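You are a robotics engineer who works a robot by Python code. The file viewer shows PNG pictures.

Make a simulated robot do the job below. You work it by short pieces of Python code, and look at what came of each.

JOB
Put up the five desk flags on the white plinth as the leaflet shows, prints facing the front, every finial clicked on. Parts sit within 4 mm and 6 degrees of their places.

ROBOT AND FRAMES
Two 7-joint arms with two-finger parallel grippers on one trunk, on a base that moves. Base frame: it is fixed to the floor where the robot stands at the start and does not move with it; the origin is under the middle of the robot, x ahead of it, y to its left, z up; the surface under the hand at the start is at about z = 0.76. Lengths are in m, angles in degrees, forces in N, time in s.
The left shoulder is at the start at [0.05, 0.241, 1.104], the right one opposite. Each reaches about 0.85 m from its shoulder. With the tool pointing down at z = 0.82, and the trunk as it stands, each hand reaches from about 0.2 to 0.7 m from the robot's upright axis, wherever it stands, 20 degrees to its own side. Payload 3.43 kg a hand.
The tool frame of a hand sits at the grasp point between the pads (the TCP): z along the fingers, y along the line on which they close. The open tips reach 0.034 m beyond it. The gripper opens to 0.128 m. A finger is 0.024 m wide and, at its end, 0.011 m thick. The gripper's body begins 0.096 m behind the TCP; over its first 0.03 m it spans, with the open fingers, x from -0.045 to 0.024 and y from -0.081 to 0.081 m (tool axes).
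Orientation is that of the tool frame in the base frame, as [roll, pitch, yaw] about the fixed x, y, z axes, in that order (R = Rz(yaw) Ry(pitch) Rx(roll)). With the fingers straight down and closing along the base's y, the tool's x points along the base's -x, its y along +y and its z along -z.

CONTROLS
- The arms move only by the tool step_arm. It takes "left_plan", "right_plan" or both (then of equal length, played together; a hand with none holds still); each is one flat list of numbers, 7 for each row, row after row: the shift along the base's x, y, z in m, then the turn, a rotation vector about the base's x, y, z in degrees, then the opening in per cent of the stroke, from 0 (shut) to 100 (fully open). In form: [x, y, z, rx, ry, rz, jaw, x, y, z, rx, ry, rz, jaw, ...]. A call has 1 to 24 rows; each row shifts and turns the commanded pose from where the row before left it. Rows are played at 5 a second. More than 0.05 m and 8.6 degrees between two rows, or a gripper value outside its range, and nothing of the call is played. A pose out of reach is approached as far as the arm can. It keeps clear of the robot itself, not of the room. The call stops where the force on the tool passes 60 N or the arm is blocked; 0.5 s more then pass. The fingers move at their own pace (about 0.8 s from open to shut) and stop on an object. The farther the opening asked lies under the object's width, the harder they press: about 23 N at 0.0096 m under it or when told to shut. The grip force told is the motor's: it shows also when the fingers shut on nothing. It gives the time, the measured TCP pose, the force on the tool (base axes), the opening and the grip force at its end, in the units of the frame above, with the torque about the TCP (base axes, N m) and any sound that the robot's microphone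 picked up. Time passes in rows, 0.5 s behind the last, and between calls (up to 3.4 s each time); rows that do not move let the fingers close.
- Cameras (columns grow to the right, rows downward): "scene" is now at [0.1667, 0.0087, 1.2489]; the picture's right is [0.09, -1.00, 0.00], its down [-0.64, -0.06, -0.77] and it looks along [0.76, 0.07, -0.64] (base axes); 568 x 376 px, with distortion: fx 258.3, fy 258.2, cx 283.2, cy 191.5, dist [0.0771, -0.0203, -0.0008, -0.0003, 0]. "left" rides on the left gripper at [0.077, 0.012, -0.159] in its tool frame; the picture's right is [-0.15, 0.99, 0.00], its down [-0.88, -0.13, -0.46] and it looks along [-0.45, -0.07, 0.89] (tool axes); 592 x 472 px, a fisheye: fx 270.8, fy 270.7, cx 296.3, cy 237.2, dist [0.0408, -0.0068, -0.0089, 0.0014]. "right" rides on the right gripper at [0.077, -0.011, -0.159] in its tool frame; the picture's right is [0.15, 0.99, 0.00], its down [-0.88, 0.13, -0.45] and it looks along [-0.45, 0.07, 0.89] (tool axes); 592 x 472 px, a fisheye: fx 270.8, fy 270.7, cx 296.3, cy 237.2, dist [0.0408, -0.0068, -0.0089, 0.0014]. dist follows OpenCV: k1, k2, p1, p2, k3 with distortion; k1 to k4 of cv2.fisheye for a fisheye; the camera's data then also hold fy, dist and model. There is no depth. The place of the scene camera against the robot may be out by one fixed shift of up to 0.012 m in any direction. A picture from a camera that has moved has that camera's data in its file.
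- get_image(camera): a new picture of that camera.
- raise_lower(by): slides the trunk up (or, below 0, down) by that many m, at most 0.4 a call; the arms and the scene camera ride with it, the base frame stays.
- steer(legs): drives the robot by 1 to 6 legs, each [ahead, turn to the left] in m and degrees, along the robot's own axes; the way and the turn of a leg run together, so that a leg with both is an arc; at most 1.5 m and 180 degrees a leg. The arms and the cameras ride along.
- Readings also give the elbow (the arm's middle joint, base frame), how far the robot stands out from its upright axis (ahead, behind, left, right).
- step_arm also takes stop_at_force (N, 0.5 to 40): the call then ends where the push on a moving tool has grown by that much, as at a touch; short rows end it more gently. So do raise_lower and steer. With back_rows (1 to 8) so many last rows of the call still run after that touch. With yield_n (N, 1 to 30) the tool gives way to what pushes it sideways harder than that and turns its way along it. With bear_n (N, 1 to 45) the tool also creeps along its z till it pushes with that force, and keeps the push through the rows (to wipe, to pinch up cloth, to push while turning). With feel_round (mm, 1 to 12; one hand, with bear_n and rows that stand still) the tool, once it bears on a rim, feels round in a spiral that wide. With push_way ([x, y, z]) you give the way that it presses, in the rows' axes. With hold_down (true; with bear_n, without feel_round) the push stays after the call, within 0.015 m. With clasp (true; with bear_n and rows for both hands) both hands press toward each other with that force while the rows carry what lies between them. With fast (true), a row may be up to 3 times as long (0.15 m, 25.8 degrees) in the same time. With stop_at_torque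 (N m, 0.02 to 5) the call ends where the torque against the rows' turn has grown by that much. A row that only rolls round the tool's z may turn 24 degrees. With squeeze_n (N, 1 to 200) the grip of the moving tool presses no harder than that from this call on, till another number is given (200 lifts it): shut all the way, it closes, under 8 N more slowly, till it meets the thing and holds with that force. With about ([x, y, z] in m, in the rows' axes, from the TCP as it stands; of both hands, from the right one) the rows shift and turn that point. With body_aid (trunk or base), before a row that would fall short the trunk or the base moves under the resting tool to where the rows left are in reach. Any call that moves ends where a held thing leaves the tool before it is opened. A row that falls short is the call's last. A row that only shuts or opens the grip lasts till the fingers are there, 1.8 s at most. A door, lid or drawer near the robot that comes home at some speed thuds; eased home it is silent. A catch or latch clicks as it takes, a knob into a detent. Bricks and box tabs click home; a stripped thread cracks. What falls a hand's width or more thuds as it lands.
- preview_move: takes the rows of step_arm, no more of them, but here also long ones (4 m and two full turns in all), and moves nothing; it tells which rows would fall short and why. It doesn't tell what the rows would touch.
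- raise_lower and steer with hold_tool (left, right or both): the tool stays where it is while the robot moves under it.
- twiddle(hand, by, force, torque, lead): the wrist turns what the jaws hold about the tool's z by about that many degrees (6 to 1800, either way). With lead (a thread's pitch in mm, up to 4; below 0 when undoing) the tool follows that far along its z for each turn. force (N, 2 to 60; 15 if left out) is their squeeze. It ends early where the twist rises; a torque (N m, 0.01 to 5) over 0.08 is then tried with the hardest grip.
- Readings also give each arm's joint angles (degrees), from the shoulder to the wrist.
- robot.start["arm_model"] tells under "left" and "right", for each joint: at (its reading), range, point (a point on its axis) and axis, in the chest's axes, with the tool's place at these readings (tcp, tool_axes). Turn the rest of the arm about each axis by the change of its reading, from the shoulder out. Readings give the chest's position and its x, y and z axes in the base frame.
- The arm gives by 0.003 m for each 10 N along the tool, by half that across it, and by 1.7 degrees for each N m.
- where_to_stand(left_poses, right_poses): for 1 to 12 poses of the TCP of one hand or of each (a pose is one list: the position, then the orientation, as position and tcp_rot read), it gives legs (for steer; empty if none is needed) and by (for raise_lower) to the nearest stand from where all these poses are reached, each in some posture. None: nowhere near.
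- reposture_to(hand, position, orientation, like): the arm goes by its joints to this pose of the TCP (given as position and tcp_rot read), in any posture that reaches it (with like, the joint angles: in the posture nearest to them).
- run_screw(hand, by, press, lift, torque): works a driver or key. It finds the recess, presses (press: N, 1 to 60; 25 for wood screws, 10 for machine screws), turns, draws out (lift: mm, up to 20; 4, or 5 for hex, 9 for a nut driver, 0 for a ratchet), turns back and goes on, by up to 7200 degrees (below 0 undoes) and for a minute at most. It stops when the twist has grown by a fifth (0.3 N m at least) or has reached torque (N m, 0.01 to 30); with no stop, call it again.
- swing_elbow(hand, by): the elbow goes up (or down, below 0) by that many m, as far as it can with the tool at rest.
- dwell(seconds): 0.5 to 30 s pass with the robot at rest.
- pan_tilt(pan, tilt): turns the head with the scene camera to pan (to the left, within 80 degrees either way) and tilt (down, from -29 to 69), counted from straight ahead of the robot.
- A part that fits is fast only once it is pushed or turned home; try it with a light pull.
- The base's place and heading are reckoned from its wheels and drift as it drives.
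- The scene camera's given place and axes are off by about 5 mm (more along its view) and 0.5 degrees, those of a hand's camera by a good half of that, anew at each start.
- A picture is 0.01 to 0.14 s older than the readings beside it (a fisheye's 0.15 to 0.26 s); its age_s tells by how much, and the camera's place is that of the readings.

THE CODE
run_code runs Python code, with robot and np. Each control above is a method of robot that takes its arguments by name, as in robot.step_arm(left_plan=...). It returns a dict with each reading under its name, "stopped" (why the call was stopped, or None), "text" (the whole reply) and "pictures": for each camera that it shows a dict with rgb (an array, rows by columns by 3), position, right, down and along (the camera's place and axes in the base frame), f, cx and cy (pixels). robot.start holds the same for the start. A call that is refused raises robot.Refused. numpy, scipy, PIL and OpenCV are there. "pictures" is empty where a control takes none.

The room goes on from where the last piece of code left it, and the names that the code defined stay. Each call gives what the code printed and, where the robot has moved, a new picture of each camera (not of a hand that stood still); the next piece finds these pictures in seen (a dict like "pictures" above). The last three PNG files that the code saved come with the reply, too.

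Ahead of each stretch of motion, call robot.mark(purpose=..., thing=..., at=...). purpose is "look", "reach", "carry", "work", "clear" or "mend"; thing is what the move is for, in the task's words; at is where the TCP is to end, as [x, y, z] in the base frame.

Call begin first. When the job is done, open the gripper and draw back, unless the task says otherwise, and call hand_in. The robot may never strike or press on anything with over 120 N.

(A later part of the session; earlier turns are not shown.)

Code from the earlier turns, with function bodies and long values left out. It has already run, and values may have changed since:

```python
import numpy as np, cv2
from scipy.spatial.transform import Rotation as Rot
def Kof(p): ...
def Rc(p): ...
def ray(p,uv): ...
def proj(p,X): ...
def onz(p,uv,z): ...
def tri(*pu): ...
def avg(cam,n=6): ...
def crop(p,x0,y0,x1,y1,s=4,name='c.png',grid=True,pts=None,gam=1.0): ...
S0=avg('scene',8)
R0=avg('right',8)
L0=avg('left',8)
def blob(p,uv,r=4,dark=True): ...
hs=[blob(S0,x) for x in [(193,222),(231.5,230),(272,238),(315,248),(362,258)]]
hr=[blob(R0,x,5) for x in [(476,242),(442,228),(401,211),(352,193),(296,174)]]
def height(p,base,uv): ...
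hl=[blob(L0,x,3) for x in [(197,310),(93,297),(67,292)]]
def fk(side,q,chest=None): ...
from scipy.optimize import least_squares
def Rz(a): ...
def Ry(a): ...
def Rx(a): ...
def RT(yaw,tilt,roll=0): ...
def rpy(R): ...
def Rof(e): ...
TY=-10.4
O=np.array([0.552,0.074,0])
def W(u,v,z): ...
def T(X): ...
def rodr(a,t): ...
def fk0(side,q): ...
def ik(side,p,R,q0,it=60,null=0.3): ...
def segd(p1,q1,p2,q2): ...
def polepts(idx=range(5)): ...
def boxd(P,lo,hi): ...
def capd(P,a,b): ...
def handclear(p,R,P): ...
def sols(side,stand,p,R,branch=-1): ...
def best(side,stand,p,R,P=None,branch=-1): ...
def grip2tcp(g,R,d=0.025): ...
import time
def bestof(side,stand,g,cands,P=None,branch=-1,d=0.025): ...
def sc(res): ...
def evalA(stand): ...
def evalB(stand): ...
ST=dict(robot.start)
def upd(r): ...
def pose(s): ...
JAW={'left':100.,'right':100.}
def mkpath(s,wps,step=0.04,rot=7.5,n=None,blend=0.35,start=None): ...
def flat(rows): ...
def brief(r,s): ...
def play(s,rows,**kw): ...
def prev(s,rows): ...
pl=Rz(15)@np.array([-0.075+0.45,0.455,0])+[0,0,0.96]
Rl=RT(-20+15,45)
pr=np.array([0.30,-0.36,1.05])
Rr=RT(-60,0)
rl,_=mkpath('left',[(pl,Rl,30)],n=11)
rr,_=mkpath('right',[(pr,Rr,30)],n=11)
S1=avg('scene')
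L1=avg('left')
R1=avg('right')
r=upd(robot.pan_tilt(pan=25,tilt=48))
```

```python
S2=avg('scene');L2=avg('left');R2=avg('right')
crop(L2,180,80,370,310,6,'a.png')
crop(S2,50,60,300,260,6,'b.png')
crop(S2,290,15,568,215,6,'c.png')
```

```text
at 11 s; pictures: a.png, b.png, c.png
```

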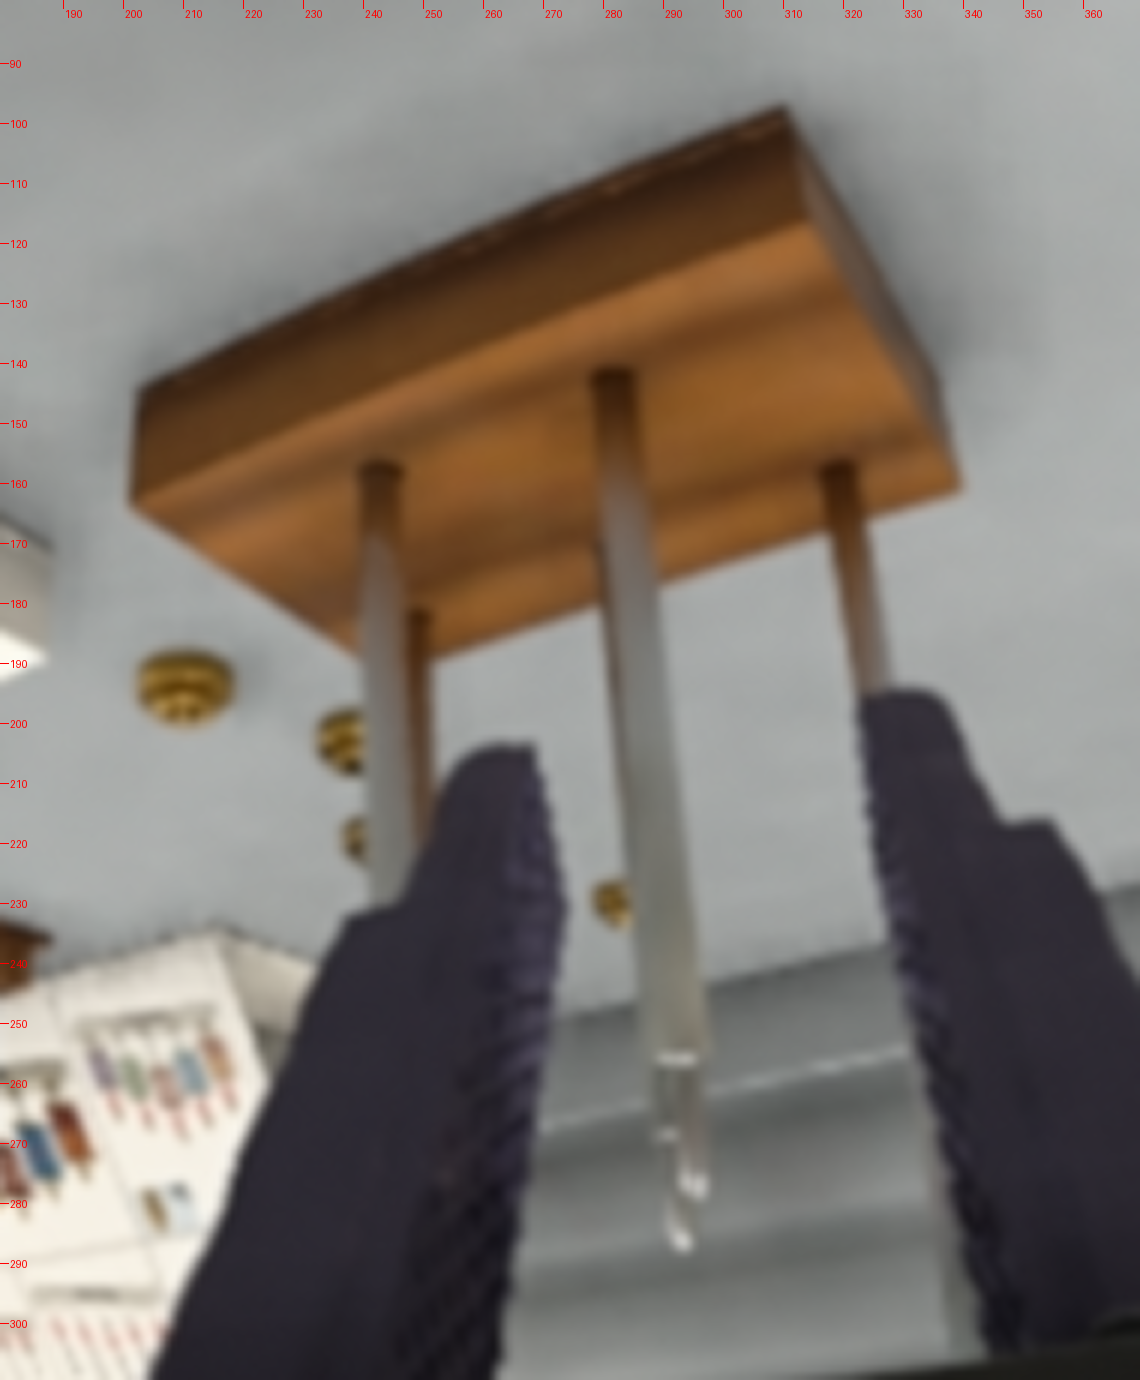

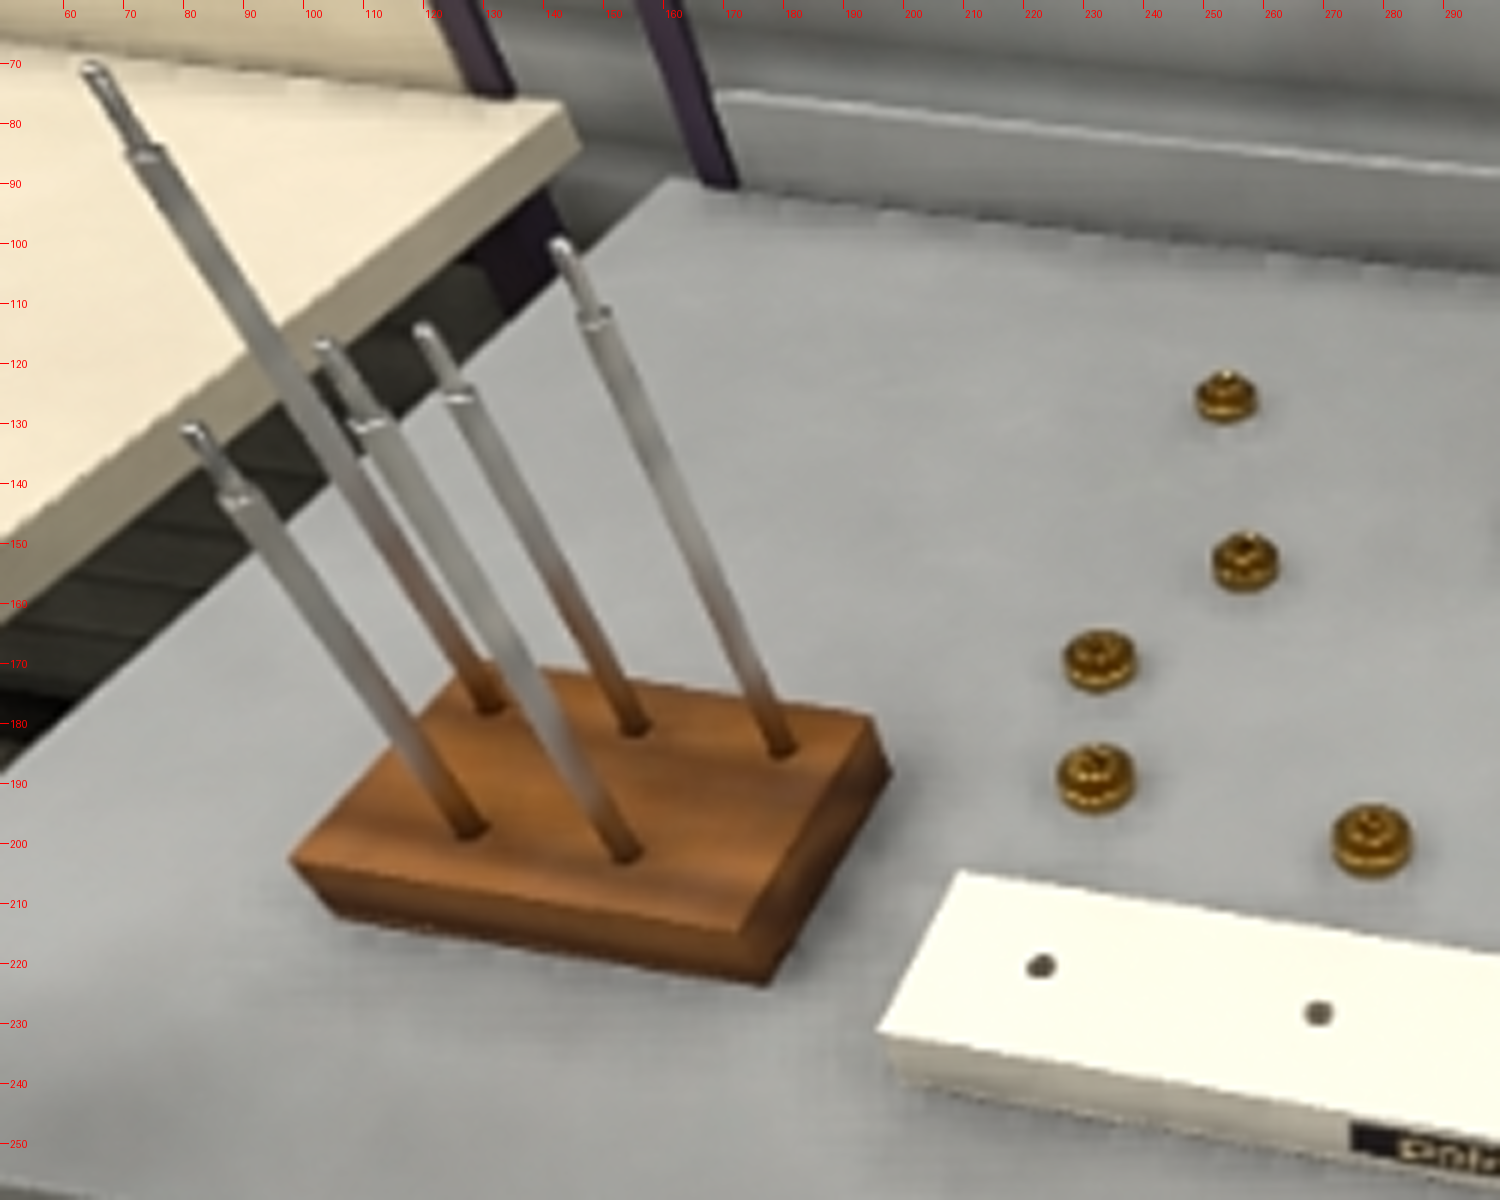

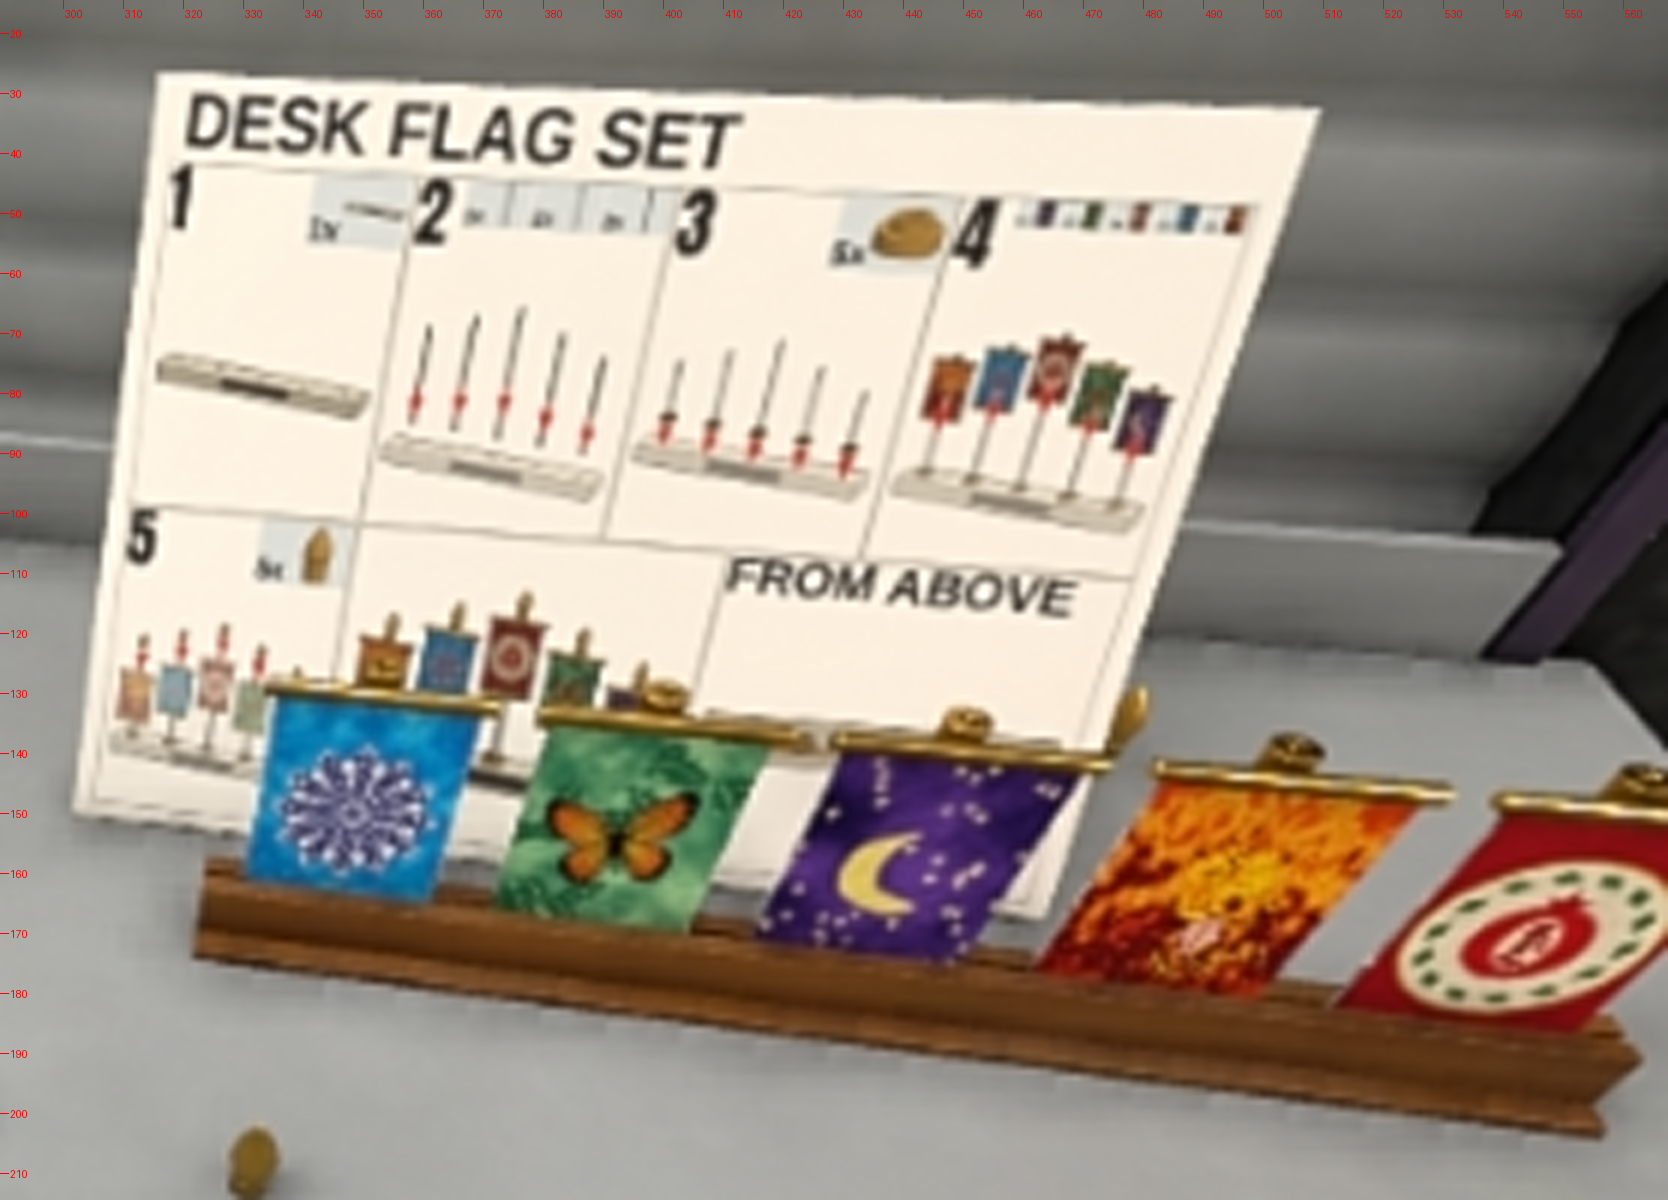

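```python
def tag(p,s=None):
    p['cam']=s
    if s in('left','right'): p['tp'],p['tR']=pose(s); p['w']=ST[s+'_grip_width']
    return p
tag(L2,'left');tag(R2,'right');tag(S2,'scene')
def fingerpts(p,w=None):
    w=p['w'] if w is None else w
    return np.array([p['tp']+p['tR']@np.array([x,sy*w/2,z]) for sy in(-1,1) for x in(.012,-.012) for z in(.034,0,-.03,-.06)])
crop(L2,220,180,380,320,7,'a.png',pts=proj(L2,fingerpts(L2)),gam=.6)
crop(L2,30,140,250,300,6,'b.png')
crop(R2,400,0,592,190,6,'c.png')
```

```text
at 11 s; pictures: a.png, b.png, c.png
```

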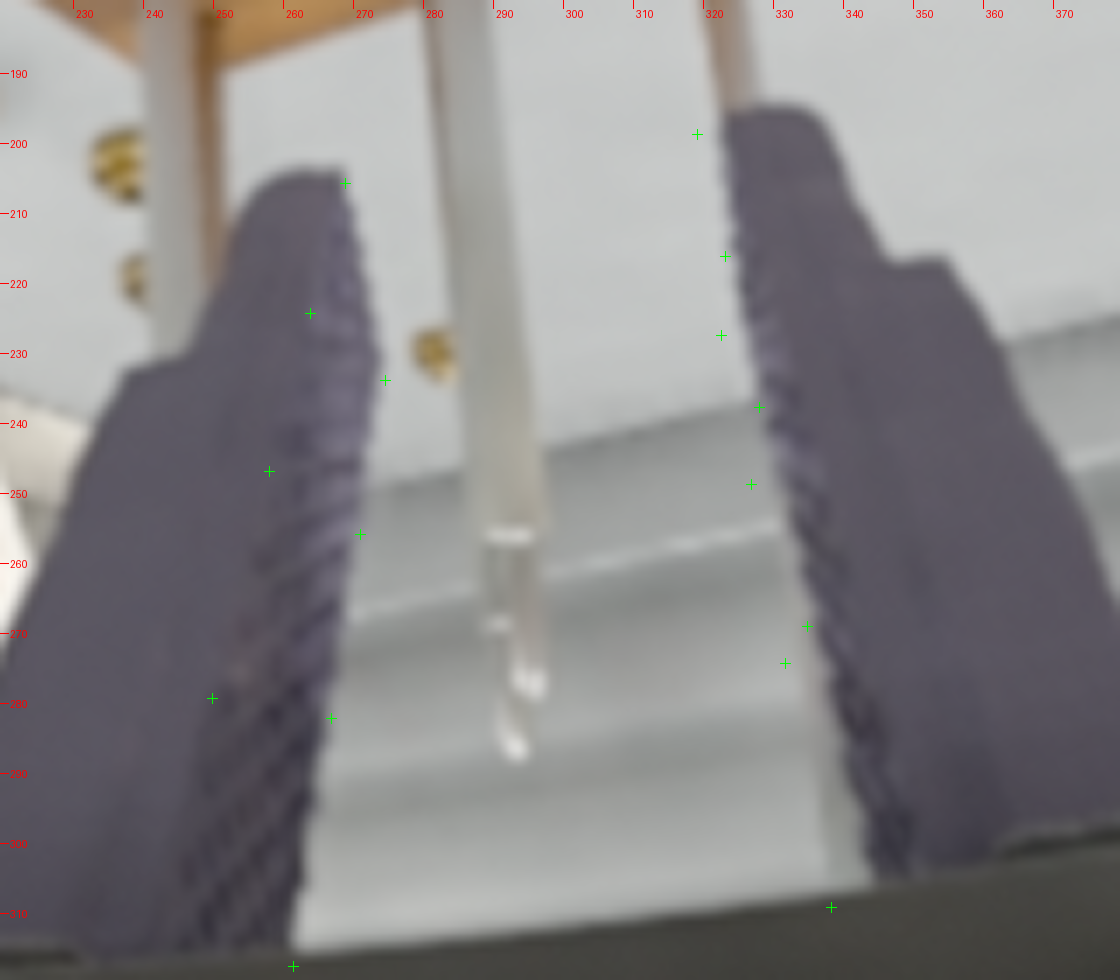

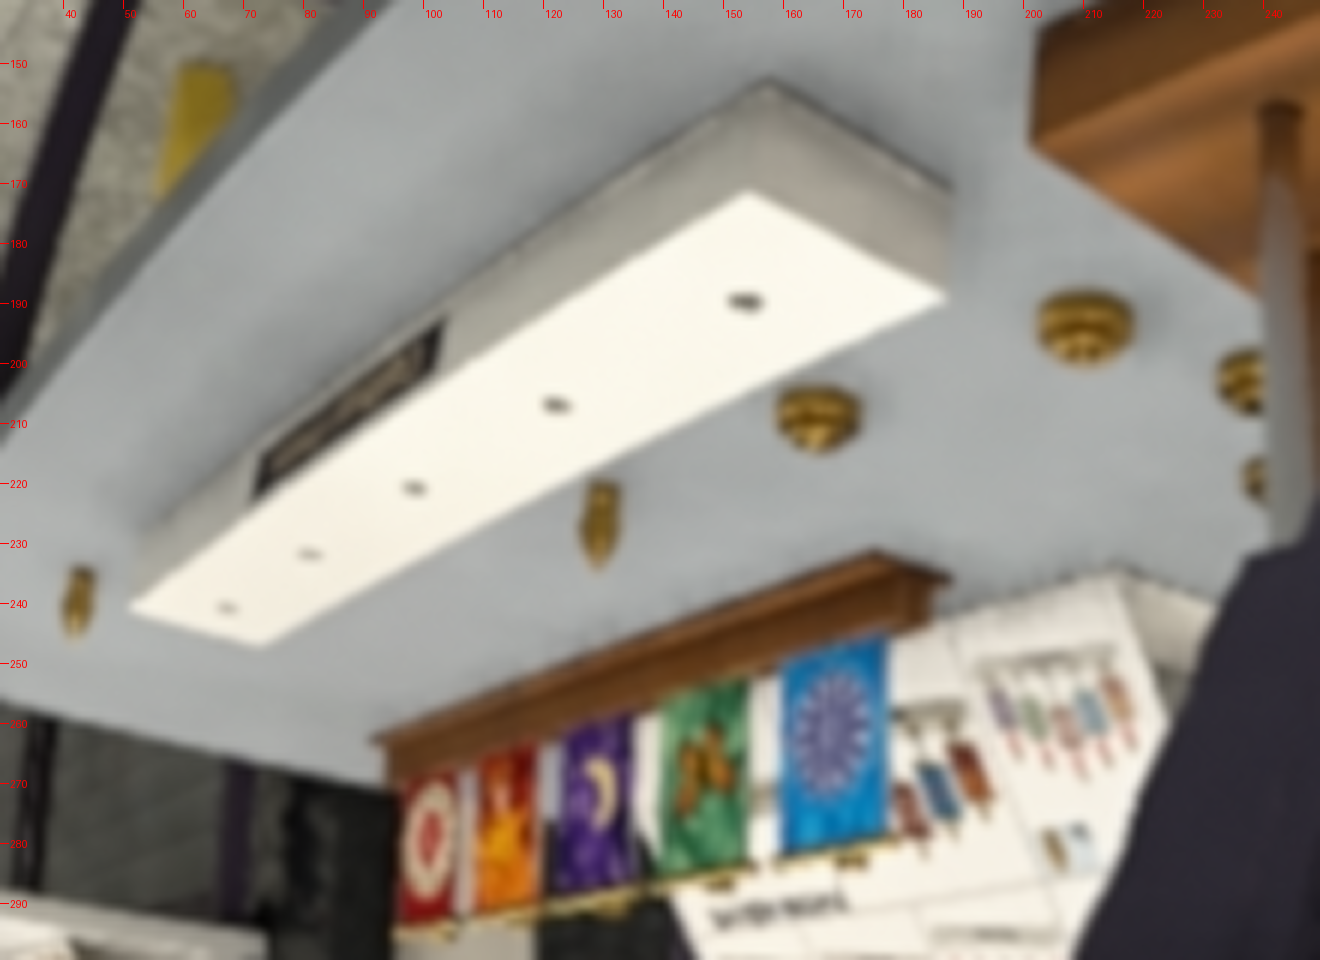

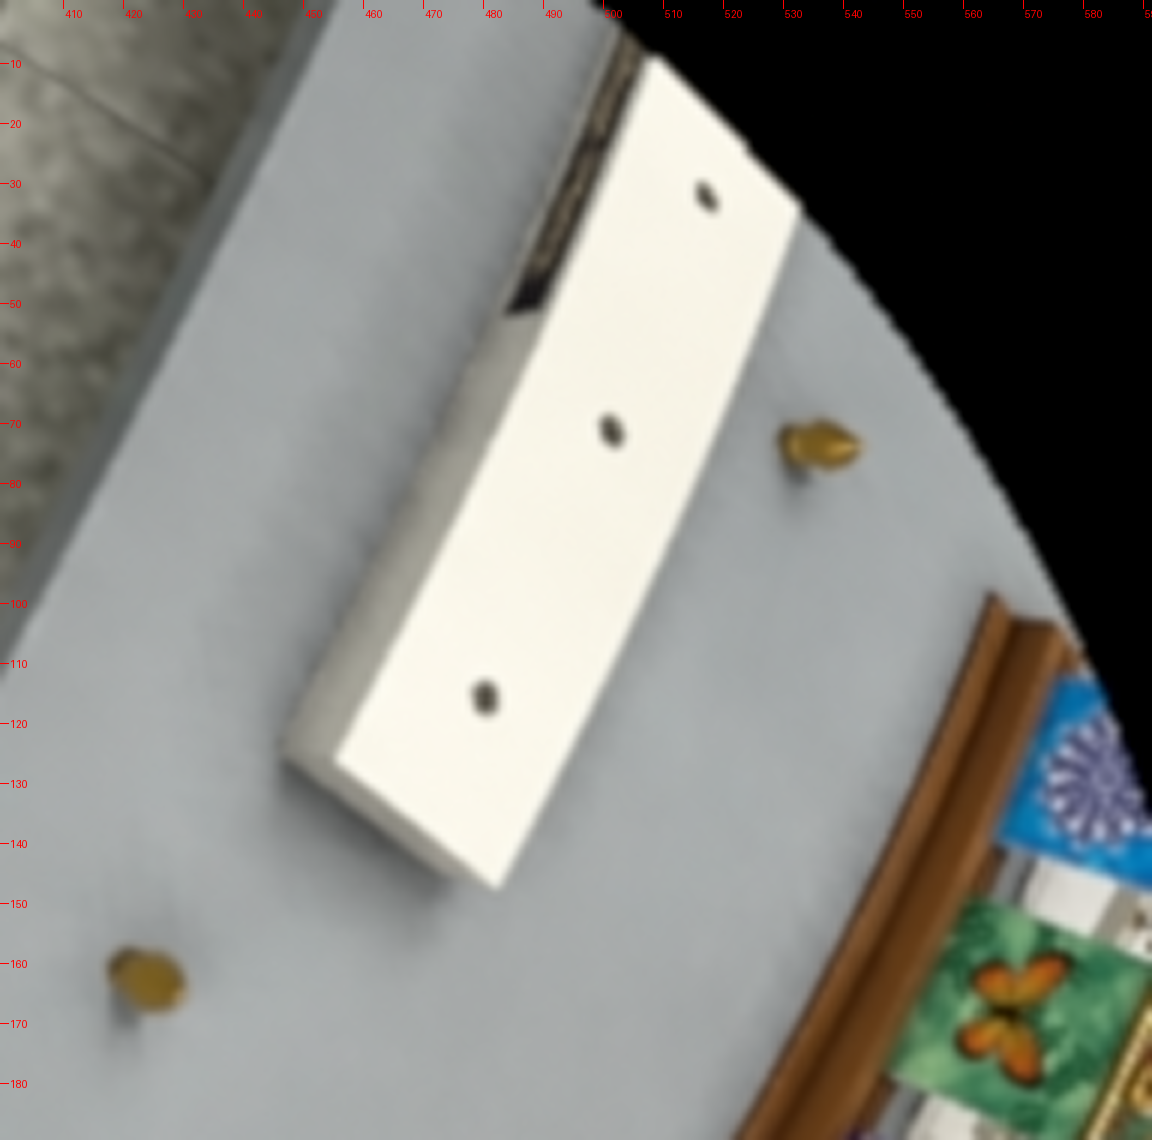

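```python
PICS={};OBS=[];STAND=1
def addpic(n,p,cam,stand=None):
    p['cam']=cam;p['stand']=STAND if stand is None else stand;p['name']=n
    if 'heading' not in p: p['heading']=ST['robot x, y, heading'][2] if stand is None or stand==STAND else 0.
    PICS[n]=p;return p
def obs(n,d,s=.5):
    for k,uv in d.items():
        OBS[:]=[o for o in OBS if not(o[0]==n and o[1]==k)]; OBS.append((n,k,np.array(uv,float),s))
for n,p,c,s in[('S0',S0,'scene',0),('R0',R0,'right',0),('L0',L0,'left',0),('S2',S2,'scene',1),('L2',L2,'left',1),('R2',R2,'right',1),('R1',R1,'right',0),('L1',L1,'left',0)]: addpic(n,p,c,s)
H=['h0','h1','h2','h3','h4']
obs('S0',dict(zip(H,hs)),.3);obs('R0',dict(zip(H,hr)),.3);obs('L0',dict(zip(['h0','h3','h4'],hl)),.3)
obs('S2',dict(zip(H,[blob(S2,x) for x in[(223,220.5),(269,228),(318,237),(370,245.5),(426,255)]])),.3)
obs('L2',dict(zip(H,[blob(L2,x,4) for x in[(153.5,190),(122,207),(98.5,221),(81,232),(67,241)]])),.3)
obs('R2',dict(zip(H[2:],[blob(R2,x,5) for x in[(517,32),(501.5,71),(480,115.5)]])),.3)
obs('R1',dict(zip(H[2:],[blob(R1,x,5) for x in[(542,90.5),(515,114.5),(481,142.5)]])),.3)
# plinth top corners FL, BL, FR, BR ; stand top corners
obs('S0',dict(pFL=(167.7,229),pBL=(184.5,208.6),pFR=(385.3,277.5),pBR=(384.3,249.2),sFL=(91.7,203),sFR=(151.3,215.3),sBR=(177,187.7),bA=(117.3,199.8),bB=(138.2,203.6),bD=(143.6,187.9),bE=(163.2,191.7),tA=(83.7,139.5),tC=(79.3,95.7),tD=(117,129.5),tE=(134.5,118.3),rL=(290.8,190.6),rR=(497.2,224.6)),.6)
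obs('S2',dict(pFL=(195.3,230.8),pBL=(209.2,204.2),sFL=(97.3,202.3),sFR=(172.5,214.7),sBR=(194.8,178.6),bA=(127.8,197.4),bB=(153.7,201.5),bC=(131,176.8),bD=(155.2,180.6),bE=(179.8,184.2),tA=(81.3,130.5),tB=(103,116.2),tC=(64.3,70.2),tD=(119.7,113.7),tE=(142.5,99.5),rL=(321.5,174),rR=(557,203.8)),.6)
obs('L2',dict(pFL=(154.2,171),pBL=(187.6,189),pFR=(50.5,240.6),pBR=(73,247.2),sFL=(314.3,116.3),sFR=(200.8,163.6),sBL=(340.2,161),bA=(281.7,142.7),bB=(243,157.8),bC=(319.2,157.3),bE=(248.3,181.8),tA=(295,279.5),tD=(293.2,288),rL=(175.5,230.8),rR=(90.5,263)),.6)
obs('R0',dict(pFL=(496.8,234.5),pBL=(480.3,261.6),pFR=(276.5,144.8),pBR=(263.8,185.8),sFL=(539.7,270.5),rL=(353,293),rR=(124,225.7)),.6)
obs('R2',dict(pFR=(455,126.2),pBR=(482.3,147.8),rL=(565,98)),.6)
obs('L0',dict(pFL=(213.5,299),pFR=(53,280),pBR=(62,300.5)),.7)
CAL={c:np.zeros(6) for c in('scene','left','right')}; CAL['shift']=np.zeros(3); STF={0:np.zeros(3)}; PN={}; LM={}
def corr(p,cal=None,stf=None,pn=None):
    cal=CAL if cal is None else cal; stf=STF if stf is None else stf
    c=cal[p['cam']]; R=Rc(p); pos=np.array(p['position'])+R@c[:3]; R=R@Rot.from_rotvec(c[3:]).as_matrix()
    if p['cam']=='scene': pos=pos+Rz(p['heading'])@cal['shift']
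    pn=PN.get(p.get('name')) if pn is None else pn
    if pn is not None: pos=pos+pn[:3]; R=Rot.from_rotvec(pn[3:]).as_matrix()@R
    if p['stand']!=STAND:
        s=stf[p['stand']]; Q=Rz(np.degrees(s[2])); pos=Q@pos+[s[0],s[1],0]; R=Q@R
    q=dict(p); q['position']=pos;q['right'],q['down'],q['along']=R.T; return q
FING=[]  # (picture, tool point, uv, sigma)
def cons(L):
    r=[]
    zs=[L[k][2] for k in H+['pFL','pBL','pFR','pBR']]; r+=list((np.array(zs)-np.mean(zs))/.0002)
    hh=np.array([L[k] for k in H]); d=np.diff(hh,axis=0); r+=list(((d-d.mean(0))/.0001).ravel())
    zs=[L[k][2] for k in L if k[0] in 'sb' and len(k)<=3]; r+=list((np.array(zs)-np.mean(zs))/.0002)
    r.append((L['rL'][2]-L['rR'][2])/.0003)
    for k in L:
        if k[0]=='t' and 'b'+k[1:] in L: r+=list((L[k][:2]-L['b'+k[1:]][:2])/.002)
    for f in EXTRA: r+=list(np.atleast_1d(f(L)))
    return r
EXTRA=[]
def BA(verbose=True):
    names=sorted({o[1] for o in OBS}); pics=sorted({o[0] for o in OBS}); sts=sorted(STF)
    for k in names:
        if k not in LM:
            oo=[(corr(PICS[o[0]]),o[2]) for o in OBS if o[1]==k]
            LM[k]=tri(*oo)[0] if len(oo)>1 else onz(oo[0][0],oo[0][1],.79)
    x0=np.concatenate([CAL['scene'],CAL['left'],CAL['right'],CAL['shift']]+[STF[s] for s in sts]+[PN.get(n,np.zeros(6)) for n in pics]+[LM[k] for k in names])
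    a=21+3*len(sts); b=a+6*len(pics)
    by={n:[o for o in OBS if o[0]==n] for n in pics}
    def un(x): return dict(scene=x[:6],left=x[6:12],right=x[12:18],shift=x[18:21]),{s:x[21+3*i:24+3*i] for i,s in enumerate(sts)},{n:x[a+6*i:a+6*i+6] for i,n in enumerate(pics)},{k:x[b+3*i:b+3*i+3] for i,k in enumerate(names)}
    cache={}
    def f(x,full=False):
        cal,stf,pn,L=un(x); r=[];det=[]
        for n in pics:
            p=PICS[n]; X=np.array([L[o[1]] for o in by[n]])
            key=(n,cal[p['cam']].tobytes(),cal['shift'].tobytes() if p['cam']=='scene' else 0,stf[p['stand']].tobytes() if p['stand'] in stf else 0,pn[n].tobytes(),X.tobytes())
            if key not in cache: cache[key]=proj(corr(p,cal,stf,pn[n]),X)-np.array([o[2] for o in by[n]])
            e=cache[key]; det.append(e)
            r.append((e/np.array([o[3] for o in by[n]])[:,None]).ravel())
            r.append(pn[n]/np.r_[[.0003]*3,[np.radians(.08)]*3])
        for n,tp,uv,s in FING:
            p=dict(PICS[n]);p['stand']=STAND; r.append((proj(corr(p,cal,stf,np.zeros(6)),p['tp']+p['tR']@np.array(tp))-uv)/s)
        r.append(cal['scene']/np.r_[.003,.003,.005,[np.radians(.35)]*3]);r.append(cal['shift']/.006)
        for c in('left','right'): r.append(cal[c]/np.r_[.002,.002,.003,[np.radians(.25)]*3])
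        for s in sts: r.append(stf[s]/[.02,.02,.03])
        r.append(np.array(cons(L)))
        return det if full else np.concatenate(r)
    sol=least_squares(f,x0,x_scale=.001,loss='soft_l1',f_scale=2,max_nfev=15)
    cal,stf,pn,L=un(sol.x); CAL.update(cal);STF.update(stf);PN.update(pn);LM.update(L)
    C=np.linalg.inv(sol.jac.T@sol.jac); sd=un(np.sqrt(np.diag(C)))
    if verbose:
        for c in('scene','left','right'): print(c,(cal[c][:3]*1000).round(1),np.degrees(cal[c][3:]).round(2),'sd',(sd[0][c][:3]*1000).round(1))
        print('shift',cal['shift'],stf,'cost',sol.cost)
        for n,e in zip(pics,f(sol.x,True)): print(n,np.sqrt((e**2).mean()).round(2),[(o[1],ee.round(1)) for o,ee in zip(by[n],e) if abs(ee).max()>1.0],(pn[n][:3]*1000).round(1),np.degrees(pn[n][3:]).round(2))
    return sd[3]
FING+=[('L2',(.012,-.0198,.034),(268.4,203.3),1.5),('L2',(.012,.0198,.034),(322.2,195.2),1.5),('L2',(-.012,-.0198,.034),(273.8,231),1.5)]
t0=time.time();sd=BA();print(time.time()-t0)
for k in sorted(LM): print(k,LM[k],T(LM[k]),(sd[k]*1000).round(1))
```

```text
scene [-2.4 -1.8  3.2] [ 0.07 -0.07  0.01] sd [2.6 2.7 3.5]
left [-1.7 -0.3  3. ] [ 0.02  0.13 -0.07] sd [0.8 1.1 1.9]
right [-2.4 -4.9 -3.4] [ 0.15  0.01 -0.04] sd [1.5 1.9 1.7]
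shift [ 0.0018  0.0028 -0.0008] {0: array([-0.0032, -0.0041, -0.0038])} cost 1469.2524932948654
L0 0.33 [] [-0.1  0.1 -0.2] [ 0.04  0.04 -0.01]
L2 0.74 [('h4', array([ 1.7, -1.3])), ('pFR', array([1.4, 0.7])), ('pBR', array([1.2, 0.2])), ('sFR', array([-1.3, -0.5])), ('tA', array([-0.4, -1.1])), ('rL', array([-0.2,  1.9])), ('rR', array([0.3, 1.2]))] [-0.1 -0.4 -0.2] [-0.05  0.01  0.11]
R0 0.55 [('rL', array([0.1, 1. ])), ('rR', array([ 1. , -1.8]))] [-0.1 -0.5  0. ] [-0.05  0.05 -0.03]
R1 0.13 [] [-0.1  0.1 -0. ] [0.01 0.04 0.03]
R2 0.38 [] [0.1 0.  0.1] [ 0.04 -0.06  0.03]
S0 0.83 [('sFL', array([ 0.1, -1.4])), ('sBR', array([0.3, 2.6])), ('bD', array([0.4, 2.6])), ('tC', array([-1.6, -0.9])), ('tE', array([-1.4, -0.6])), ('rR', array([-1.3,  1.7]))] [ 0.2 -0.1  0.2] [ 0.04 -0.09 -0.08]
S2 1.25 [('sFL', array([-1.1, -0.5])), ('sBR', array([1.9, 4.6])), ('bD', array([1.7, 4.5])), ('tA', array([-1.6, -0.2])), ('tB', array([1.3, 0.6])), ('tC', array([0.5, 2. ])), ('tD', array([-1. ,  0.3])), ('tE', array([1. , 1.7]))] [-0.   0.4 -0.3] [0.03 0.04 0.12]
4.675747394561768
bA [0.6424 0.4783 0.7967] [0.0159 0.414  0.7967] [1.8 1.5 1.8]
bB [0.6323 0.4198 0.796 ] [0.0166 0.3546 0.796 ] [1.7 1.5 1.7]
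bC [0.7087 0.495  0.7946] [0.0781 0.4424 0.7946] [2.5 1.7 2.1]
bD [0.6669 0.4178 0.8103] [0.0509 0.3589 0.8103] [12.5  9.7 11.9]
bE [0.6833 0.378  0.796 ] [0.0743 0.3227 0.796 ] [2.  1.7 1.8]
h0 [0.5817 0.2609 0.7956] [-0.0045  0.1892  0.7956] [1.3 1.3 1.4]
h1 [0.5634 0.1645 0.7957] [-0.0051  0.0911  0.7957] [1.2 1.3 1.4]
h2 [0.5446 0.0682 0.7957] [-0.0062 -0.0071  0.7957] [1.2 1.3 1.4]
h3 [ 0.5271 -0.0282  0.7957] [-0.0061 -0.105   0.7957] [1.2 1.4 1.4]
h4 [ 0.5089 -0.1245  0.7958] [-0.0065 -0.203   0.7958] [1.3 1.5 1.5]
pBL [0.6244 0.2982 0.7957] [0.0307 0.2336 0.7957] [1.5 1.5 1.5]
pBR [ 0.5359 -0.1738  0.7957] [ 0.0289 -0.2467  0.7957] [1.6 1.7 1.5]
pFL [0.556  0.3115 0.7956] [-0.0389  0.2344  0.7956] [1.4 1.4 1.5]
pFR [ 0.4669 -0.1608  0.7957] [-0.0413 -0.2463  0.7957] [1.5 1.6 1.5]
rL [0.7565 0.0367 0.7654] [0.2079 0.0002 0.7654] [2.1 1.8 2.4]
rR [ 0.6534 -0.4604  0.7706] [ 0.1962 -0.5073  0.7706] [3.1 4.3 3.7]
sBL [0.7443 0.5123 0.792 ] [0.1101 0.4658 0.792 ] [20.1  7.7 13.5]
sBR [0.6689 0.3299 0.8154] [0.0687 0.2728 0.8154] [15.7  9.6 14.3]
sFL [0.6295 0.5362 0.7961] [-0.0072  0.4686  0.7961] [1.9 1.4 1.9]
sFR [0.5972 0.3691 0.7946] [-0.0088  0.2984  0.7946] [1.8 1.5 1.8]
tA [0.6424 0.4777 0.9682] [0.016  0.4134 0.9682] [1.8 1.5 1.5]
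tB [0.9642 0.6751 0.7906] [0.2969 0.6656 0.7906] [989.7 770.9 628.5]
tC [0.6628 0.4583 1.0547] [0.0396 0.398  1.0547] [19.3 15.7  8.1]
tD [0.6944 0.4365 0.9684] [0.0746 0.3823 0.9684] [2.  1.7 1.5]
tE [0.6493 0.3555 1.0198] [0.0448 0.2945 1.0198] [13.2  8.1  6.8]
at 11 s; pictures: none, as the robot has not moved
```

```python
_ls=least_squares
def least_squares(f,x0,**kw):
    if kw.get('loss')=='soft_l1': kw=dict(x_scale=.001,max_nfev=25,method='trf')
    return _ls(f,x0,**kw)
t0=time.time();sd=BA();print(time.time()-t0)
for k in sorted(LM): print(k,LM[k],T(LM[k]),(sd[k]*1000).round(1))
```

```text
scene [-2.4 -1.6  5.5] [0.17 0.12 0.37] sd [2.3 2.5 3.2]
left [-1.3  1.7  4.8] [0.07 0.2  0.05] sd [0.7 0.8 1.7]
right [-2.3 -3.  -5.5] [ 0.23 -0.23  0.04] sd [1.3 1.4 1.4]
shift [0.0006 0.0036 0.0015] {0: array([-0.0048, -0.0002, -0.0131])} cost 37.88148718210272
L0 0.29 [] [-0.   0.1 -0. ] [-0.03  0.03  0.03]
L2 0.34 [('h4', array([ 0.7, -1.1]))] [ 0.  -0.1 -0. ] [ 0.04 -0.04  0.03]
R0 0.16 [] [-0.  -0.1  0. ] [-0.03 -0.01 -0.03]
R1 0.08 [] [-0.   0.1  0. ] [ 0.03 -0.    0.03]
R2 0.18 [] [ 0.  0. -0.] [ 0.    0.01 -0.02]
S0 0.25 [] [ 0.1 -0.   0.1] [ 0.   -0.06 -0.03]
S2 0.19 [] [-0.   0.1 -0. ] [0.01 0.05 0.01]
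2.389913558959961
bA [0.6485 0.4763 0.7952] [0.0223 0.4131 0.7952] [1.6 1.3 1.3]
bB [0.6372 0.4178 0.7952] [0.0217 0.3535 0.7952] [1.5 1.3 1.3]
bC [0.7125 0.4942 0.7952] [0.082  0.4422 0.7952] [1.9 1.4 1.3]
bD [0.7011 0.4355 0.7952] [0.0814 0.3824 0.7952] [1.9 1.6 1.3]
bE [0.6893 0.3765 0.7952] [0.0805 0.3223 0.7952] [1.6 1.4 1.3]
h0 [0.5851 0.26   0.7951] [-0.001   0.1889  0.7951] [1.1 1.1 1.2]
h1 [0.5659 0.1636 0.7951] [-0.0025  0.0906  0.7951] [1.  1.1 1.2]
h2 [0.5467 0.0672 0.7951] [-0.004  -0.0077  0.7951] [1.  1.2 1.2]
h3 [ 0.5274 -0.0292  0.7951] [-0.0055 -0.106   0.7951] [1.1 1.3 1.2]
h4 [ 0.5082 -0.1257  0.7951] [-0.007  -0.2043  0.7951] [1.2 1.4 1.2]
pBL [0.6285 0.2967 0.7951] [0.035  0.2328 0.7951] [1.3 1.4 1.2]
pBR [ 0.5343 -0.176   0.7951] [ 0.0277 -0.2491  0.7951] [1.4 1.5 1.2]
pFL [0.5593 0.3101 0.7951] [-0.0354  0.2336  0.7951] [1.2 1.2 1.2]
pFR [ 0.465  -0.1621  0.795 ] [-0.0429 -0.248   0.795 ] [1.3 1.5 1.2]
rL [0.7603 0.0345 0.7602] [ 0.212  -0.0012  0.7602] [1.8 1.6 1.9]
rR [ 0.6598 -0.4781  0.7603] [ 0.2057 -0.5236  0.7603] [2.2 2.8 1.9]
sBL [0.7412 0.5132 0.7952] [0.1068 0.4661 0.7952] [2.5 1.7 1.3]
sBR [0.7086 0.3467 0.7952] [0.1048 0.2965 0.7952] [2.2 1.7 1.3]
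sFL [0.6351 0.5342 0.7952] [-0.0013  0.4676  0.7952] [1.6 1.3 1.3]
sFR [0.6017 0.3682 0.7951] [-0.0042  0.2984  0.7951] [1.4 1.3 1.3]
tA [0.6481 0.4747 0.9695] [0.0222 0.4115 0.9695] [1.5 1.3 1.1]
tB [0.6374 0.4174 1.003 ] [0.022  0.3532 1.003 ] [2.2 1.9 1.8]
tC [0.7138 0.493  1.0383] [0.0835 0.4414 1.0383] [2.4 2.  1.6]
tD [0.7008 0.434  0.9695] [0.0814 0.381  0.9695] [1.6 1.4 1.2]
tE [0.69   0.3756 1.0034] [0.0813 0.3216 1.0034] [2.3 1.8 1.7]
at 11 s; pictures: none, as the robot has not moved
```

```python
def setframe():
    global O,TY
    O=np.mean([LM[k] for k in H],0)*[1,1,0]; d=LM['h0']-LM['h4']; TY=float(np.degrees(np.arctan2(-d[0],d[1]))); print(O,TY)
setframe()
def mark(p,t,at): robot.mark(purpose=p,thing=t,at=[round(float(x),4) for x in at])
def shot(s,n,k=4):
    p=avg(s,k); tag(p,s); p['heading']=ST['robot x, y, heading'][2]; return addpic(n,p,s)
RP=RT(TY-20,45); fw=Rz(TY-20)@np.array([1.,0,0]); UP=np.array([0,0,1.])
gA=LM['bA']+UP*.055
rows,ps=mkpath('left',[(gA-fw*.075+UP*.045,RP,28),(gA-fw*.025+UP*.008,RP,28)],step=.03)
print(prev('left',rows),len(rows))
mark('reach','short pole',gA)
r=play('left',rows)
L3=shot('left','L3')
q=corr(L3)
crop(L3,170,110,400,320,6,'a.png',pts=proj(q,[LM[k] for k in LM]+[LM['bA']+UP*z for z in(.02,.04,.06,.08,.1)]),gam=.8)
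print(pose('left')[0]-ps[-1][0])
```

```text
[0.5467 0.0672 0.    ] -11.28324105738164
every row is in reach 7
left stop: None T [-0.0067  0.429   0.8594] rpy [180.0, 44.8, 148.7] F [-0.2, 0.5, 0.7] M [-0.01, 0.01, 0.02] w 0.0365 0.1 q [85.5, 126.8, -103.9, 122.9, 96.5, -30.2, -19.2] el [-0.451  0.517  1.112] cz 1.1034
   > left joints allow a turn about the tool's z of: [150.0, -240.0]
[-0.0031 -0.0001  0.0012]
at 13 s; pictures: scene, left, a.png
```

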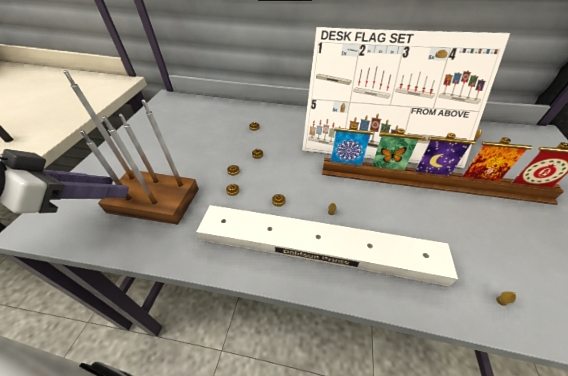

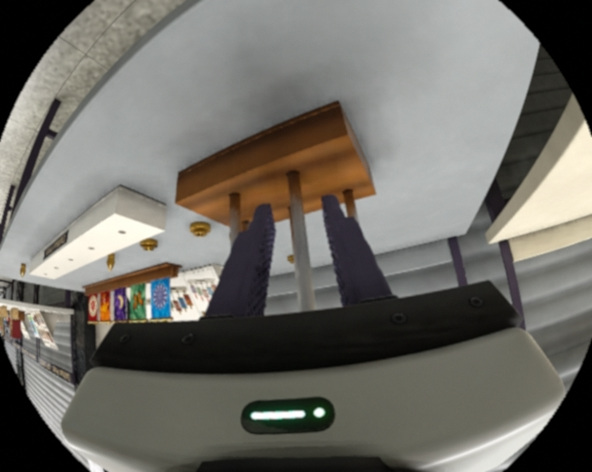

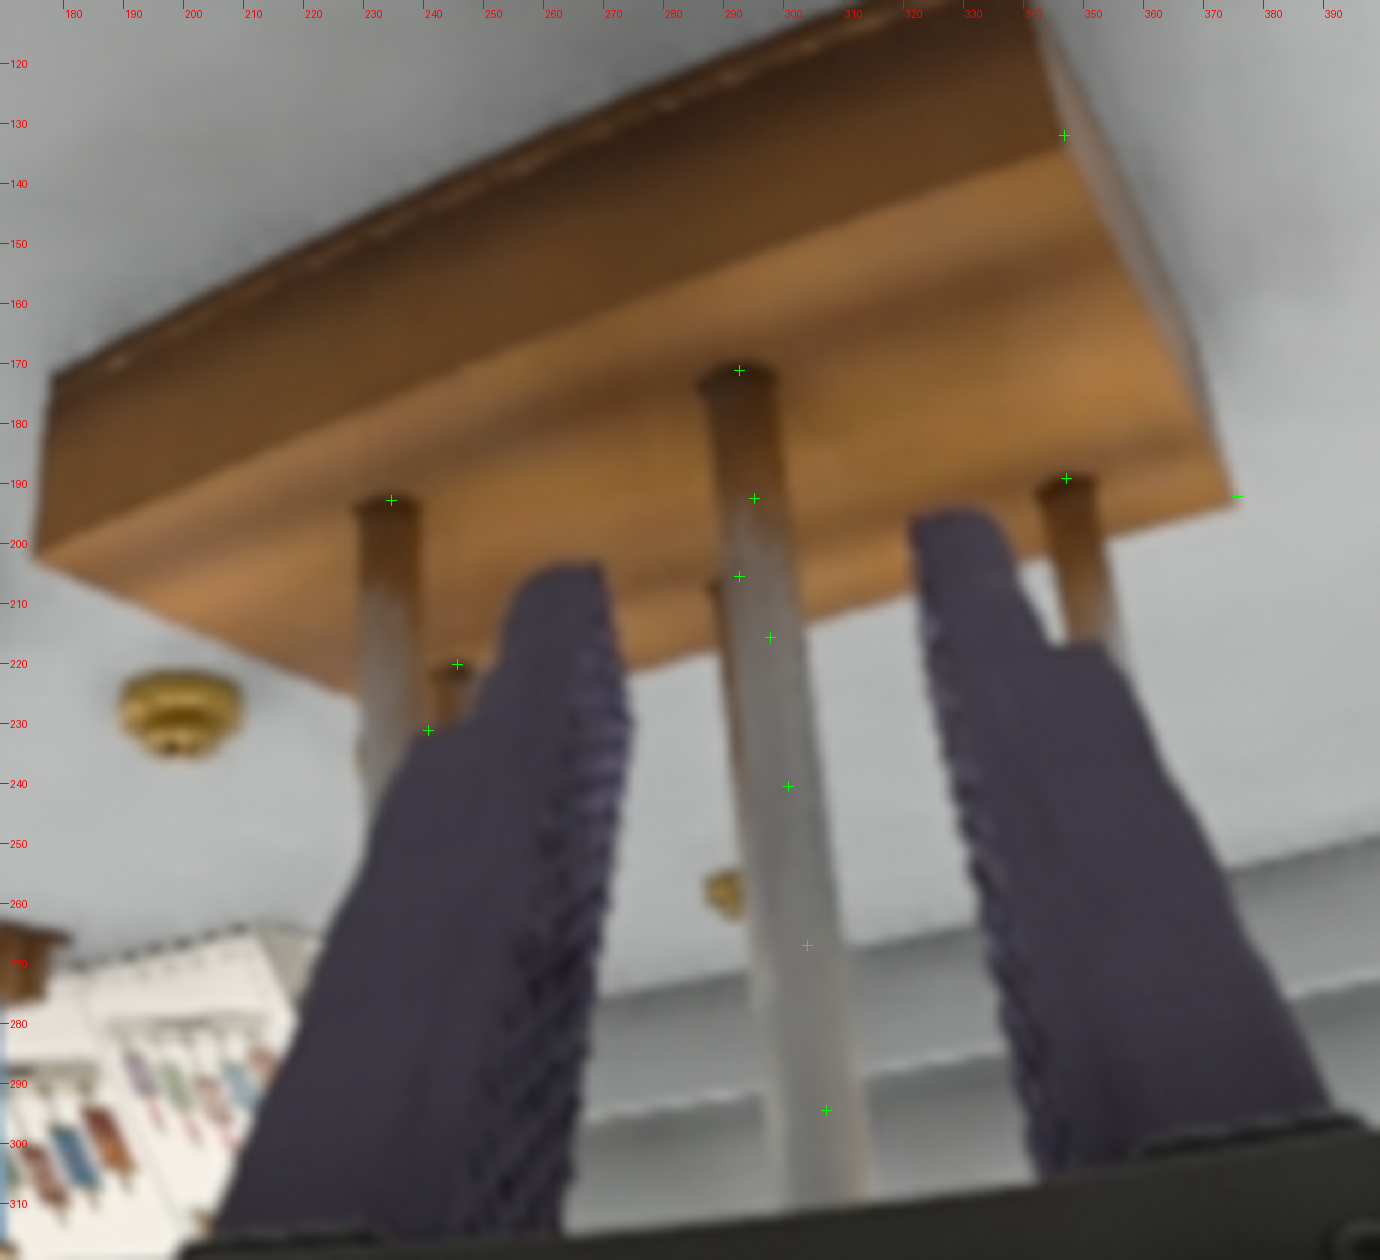

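```python
print(robot.get_image(camera='left').keys())
MOUNT={}
for s,p in(('left',L2),('right',R2)):
    MOUNT[s]=((np.array(p['position'])-p['tp'])@p['tR'],p['tR'].T@Rc(p)); print(MOUNT[s])
for s in('left','right'):
    p=robot.start['pictures'][s]; tR=Rof(robot.start[s+'_tcp_rot']); print((p['position']-np.array(robot.start[s+'_position']))@tR,'\n',tR.T@Rc(p))
def toolof(p):
    m,Rm=MOUNT[p['cam']]; R=Rc(p)@Rm.T; return np.array(p['position'])-R@m,R
print(toolof(L3)[0],rpy(toolof(L3)[1]),pose('left')[0],ps[-1][0],rpy(ps[-1][1]))
crop(L3,10,160,200,300,7,'a.png',pts=proj(q,[LM[k] for k in LM]))
```

```text
dict_keys(['stopped', 'text', 'taken', 'pictures'])
(array([ 0.0796,  0.0123, -0.1583]), array([[-0.1478, -0.8807, -0.45  ],
       [ 0.989 , -0.1309, -0.0687],
       [ 0.0016, -0.4552,  0.8904]]))
(array([ 0.0785, -0.0115, -0.1581]), array([[ 0.1472, -0.8787, -0.4541],
       [ 0.9891,  0.1316,  0.066 ],
       [ 0.0018, -0.4589,  0.8885]]))
[ 0.0779  0.0129 -0.1594] 
 [[-0.1503 -0.8795 -0.4516]
 [ 0.9886 -0.1339 -0.0682]
 [-0.0005 -0.4567  0.8896]]
[ 0.0773 -0.0109 -0.1592] 
 [[ 0.146  -0.881  -0.45  ]
 [ 0.9893  0.1297  0.067 ]
 [-0.0007 -0.4549  0.8905]]
[0.6253 0.4897 0.8593] [179.9129  44.8276 148.7485] [0.624  0.4892 0.8594] [0.6271 0.4893 0.8582] [180.      45.     148.7168]
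at 13 s; pictures: a.png
```

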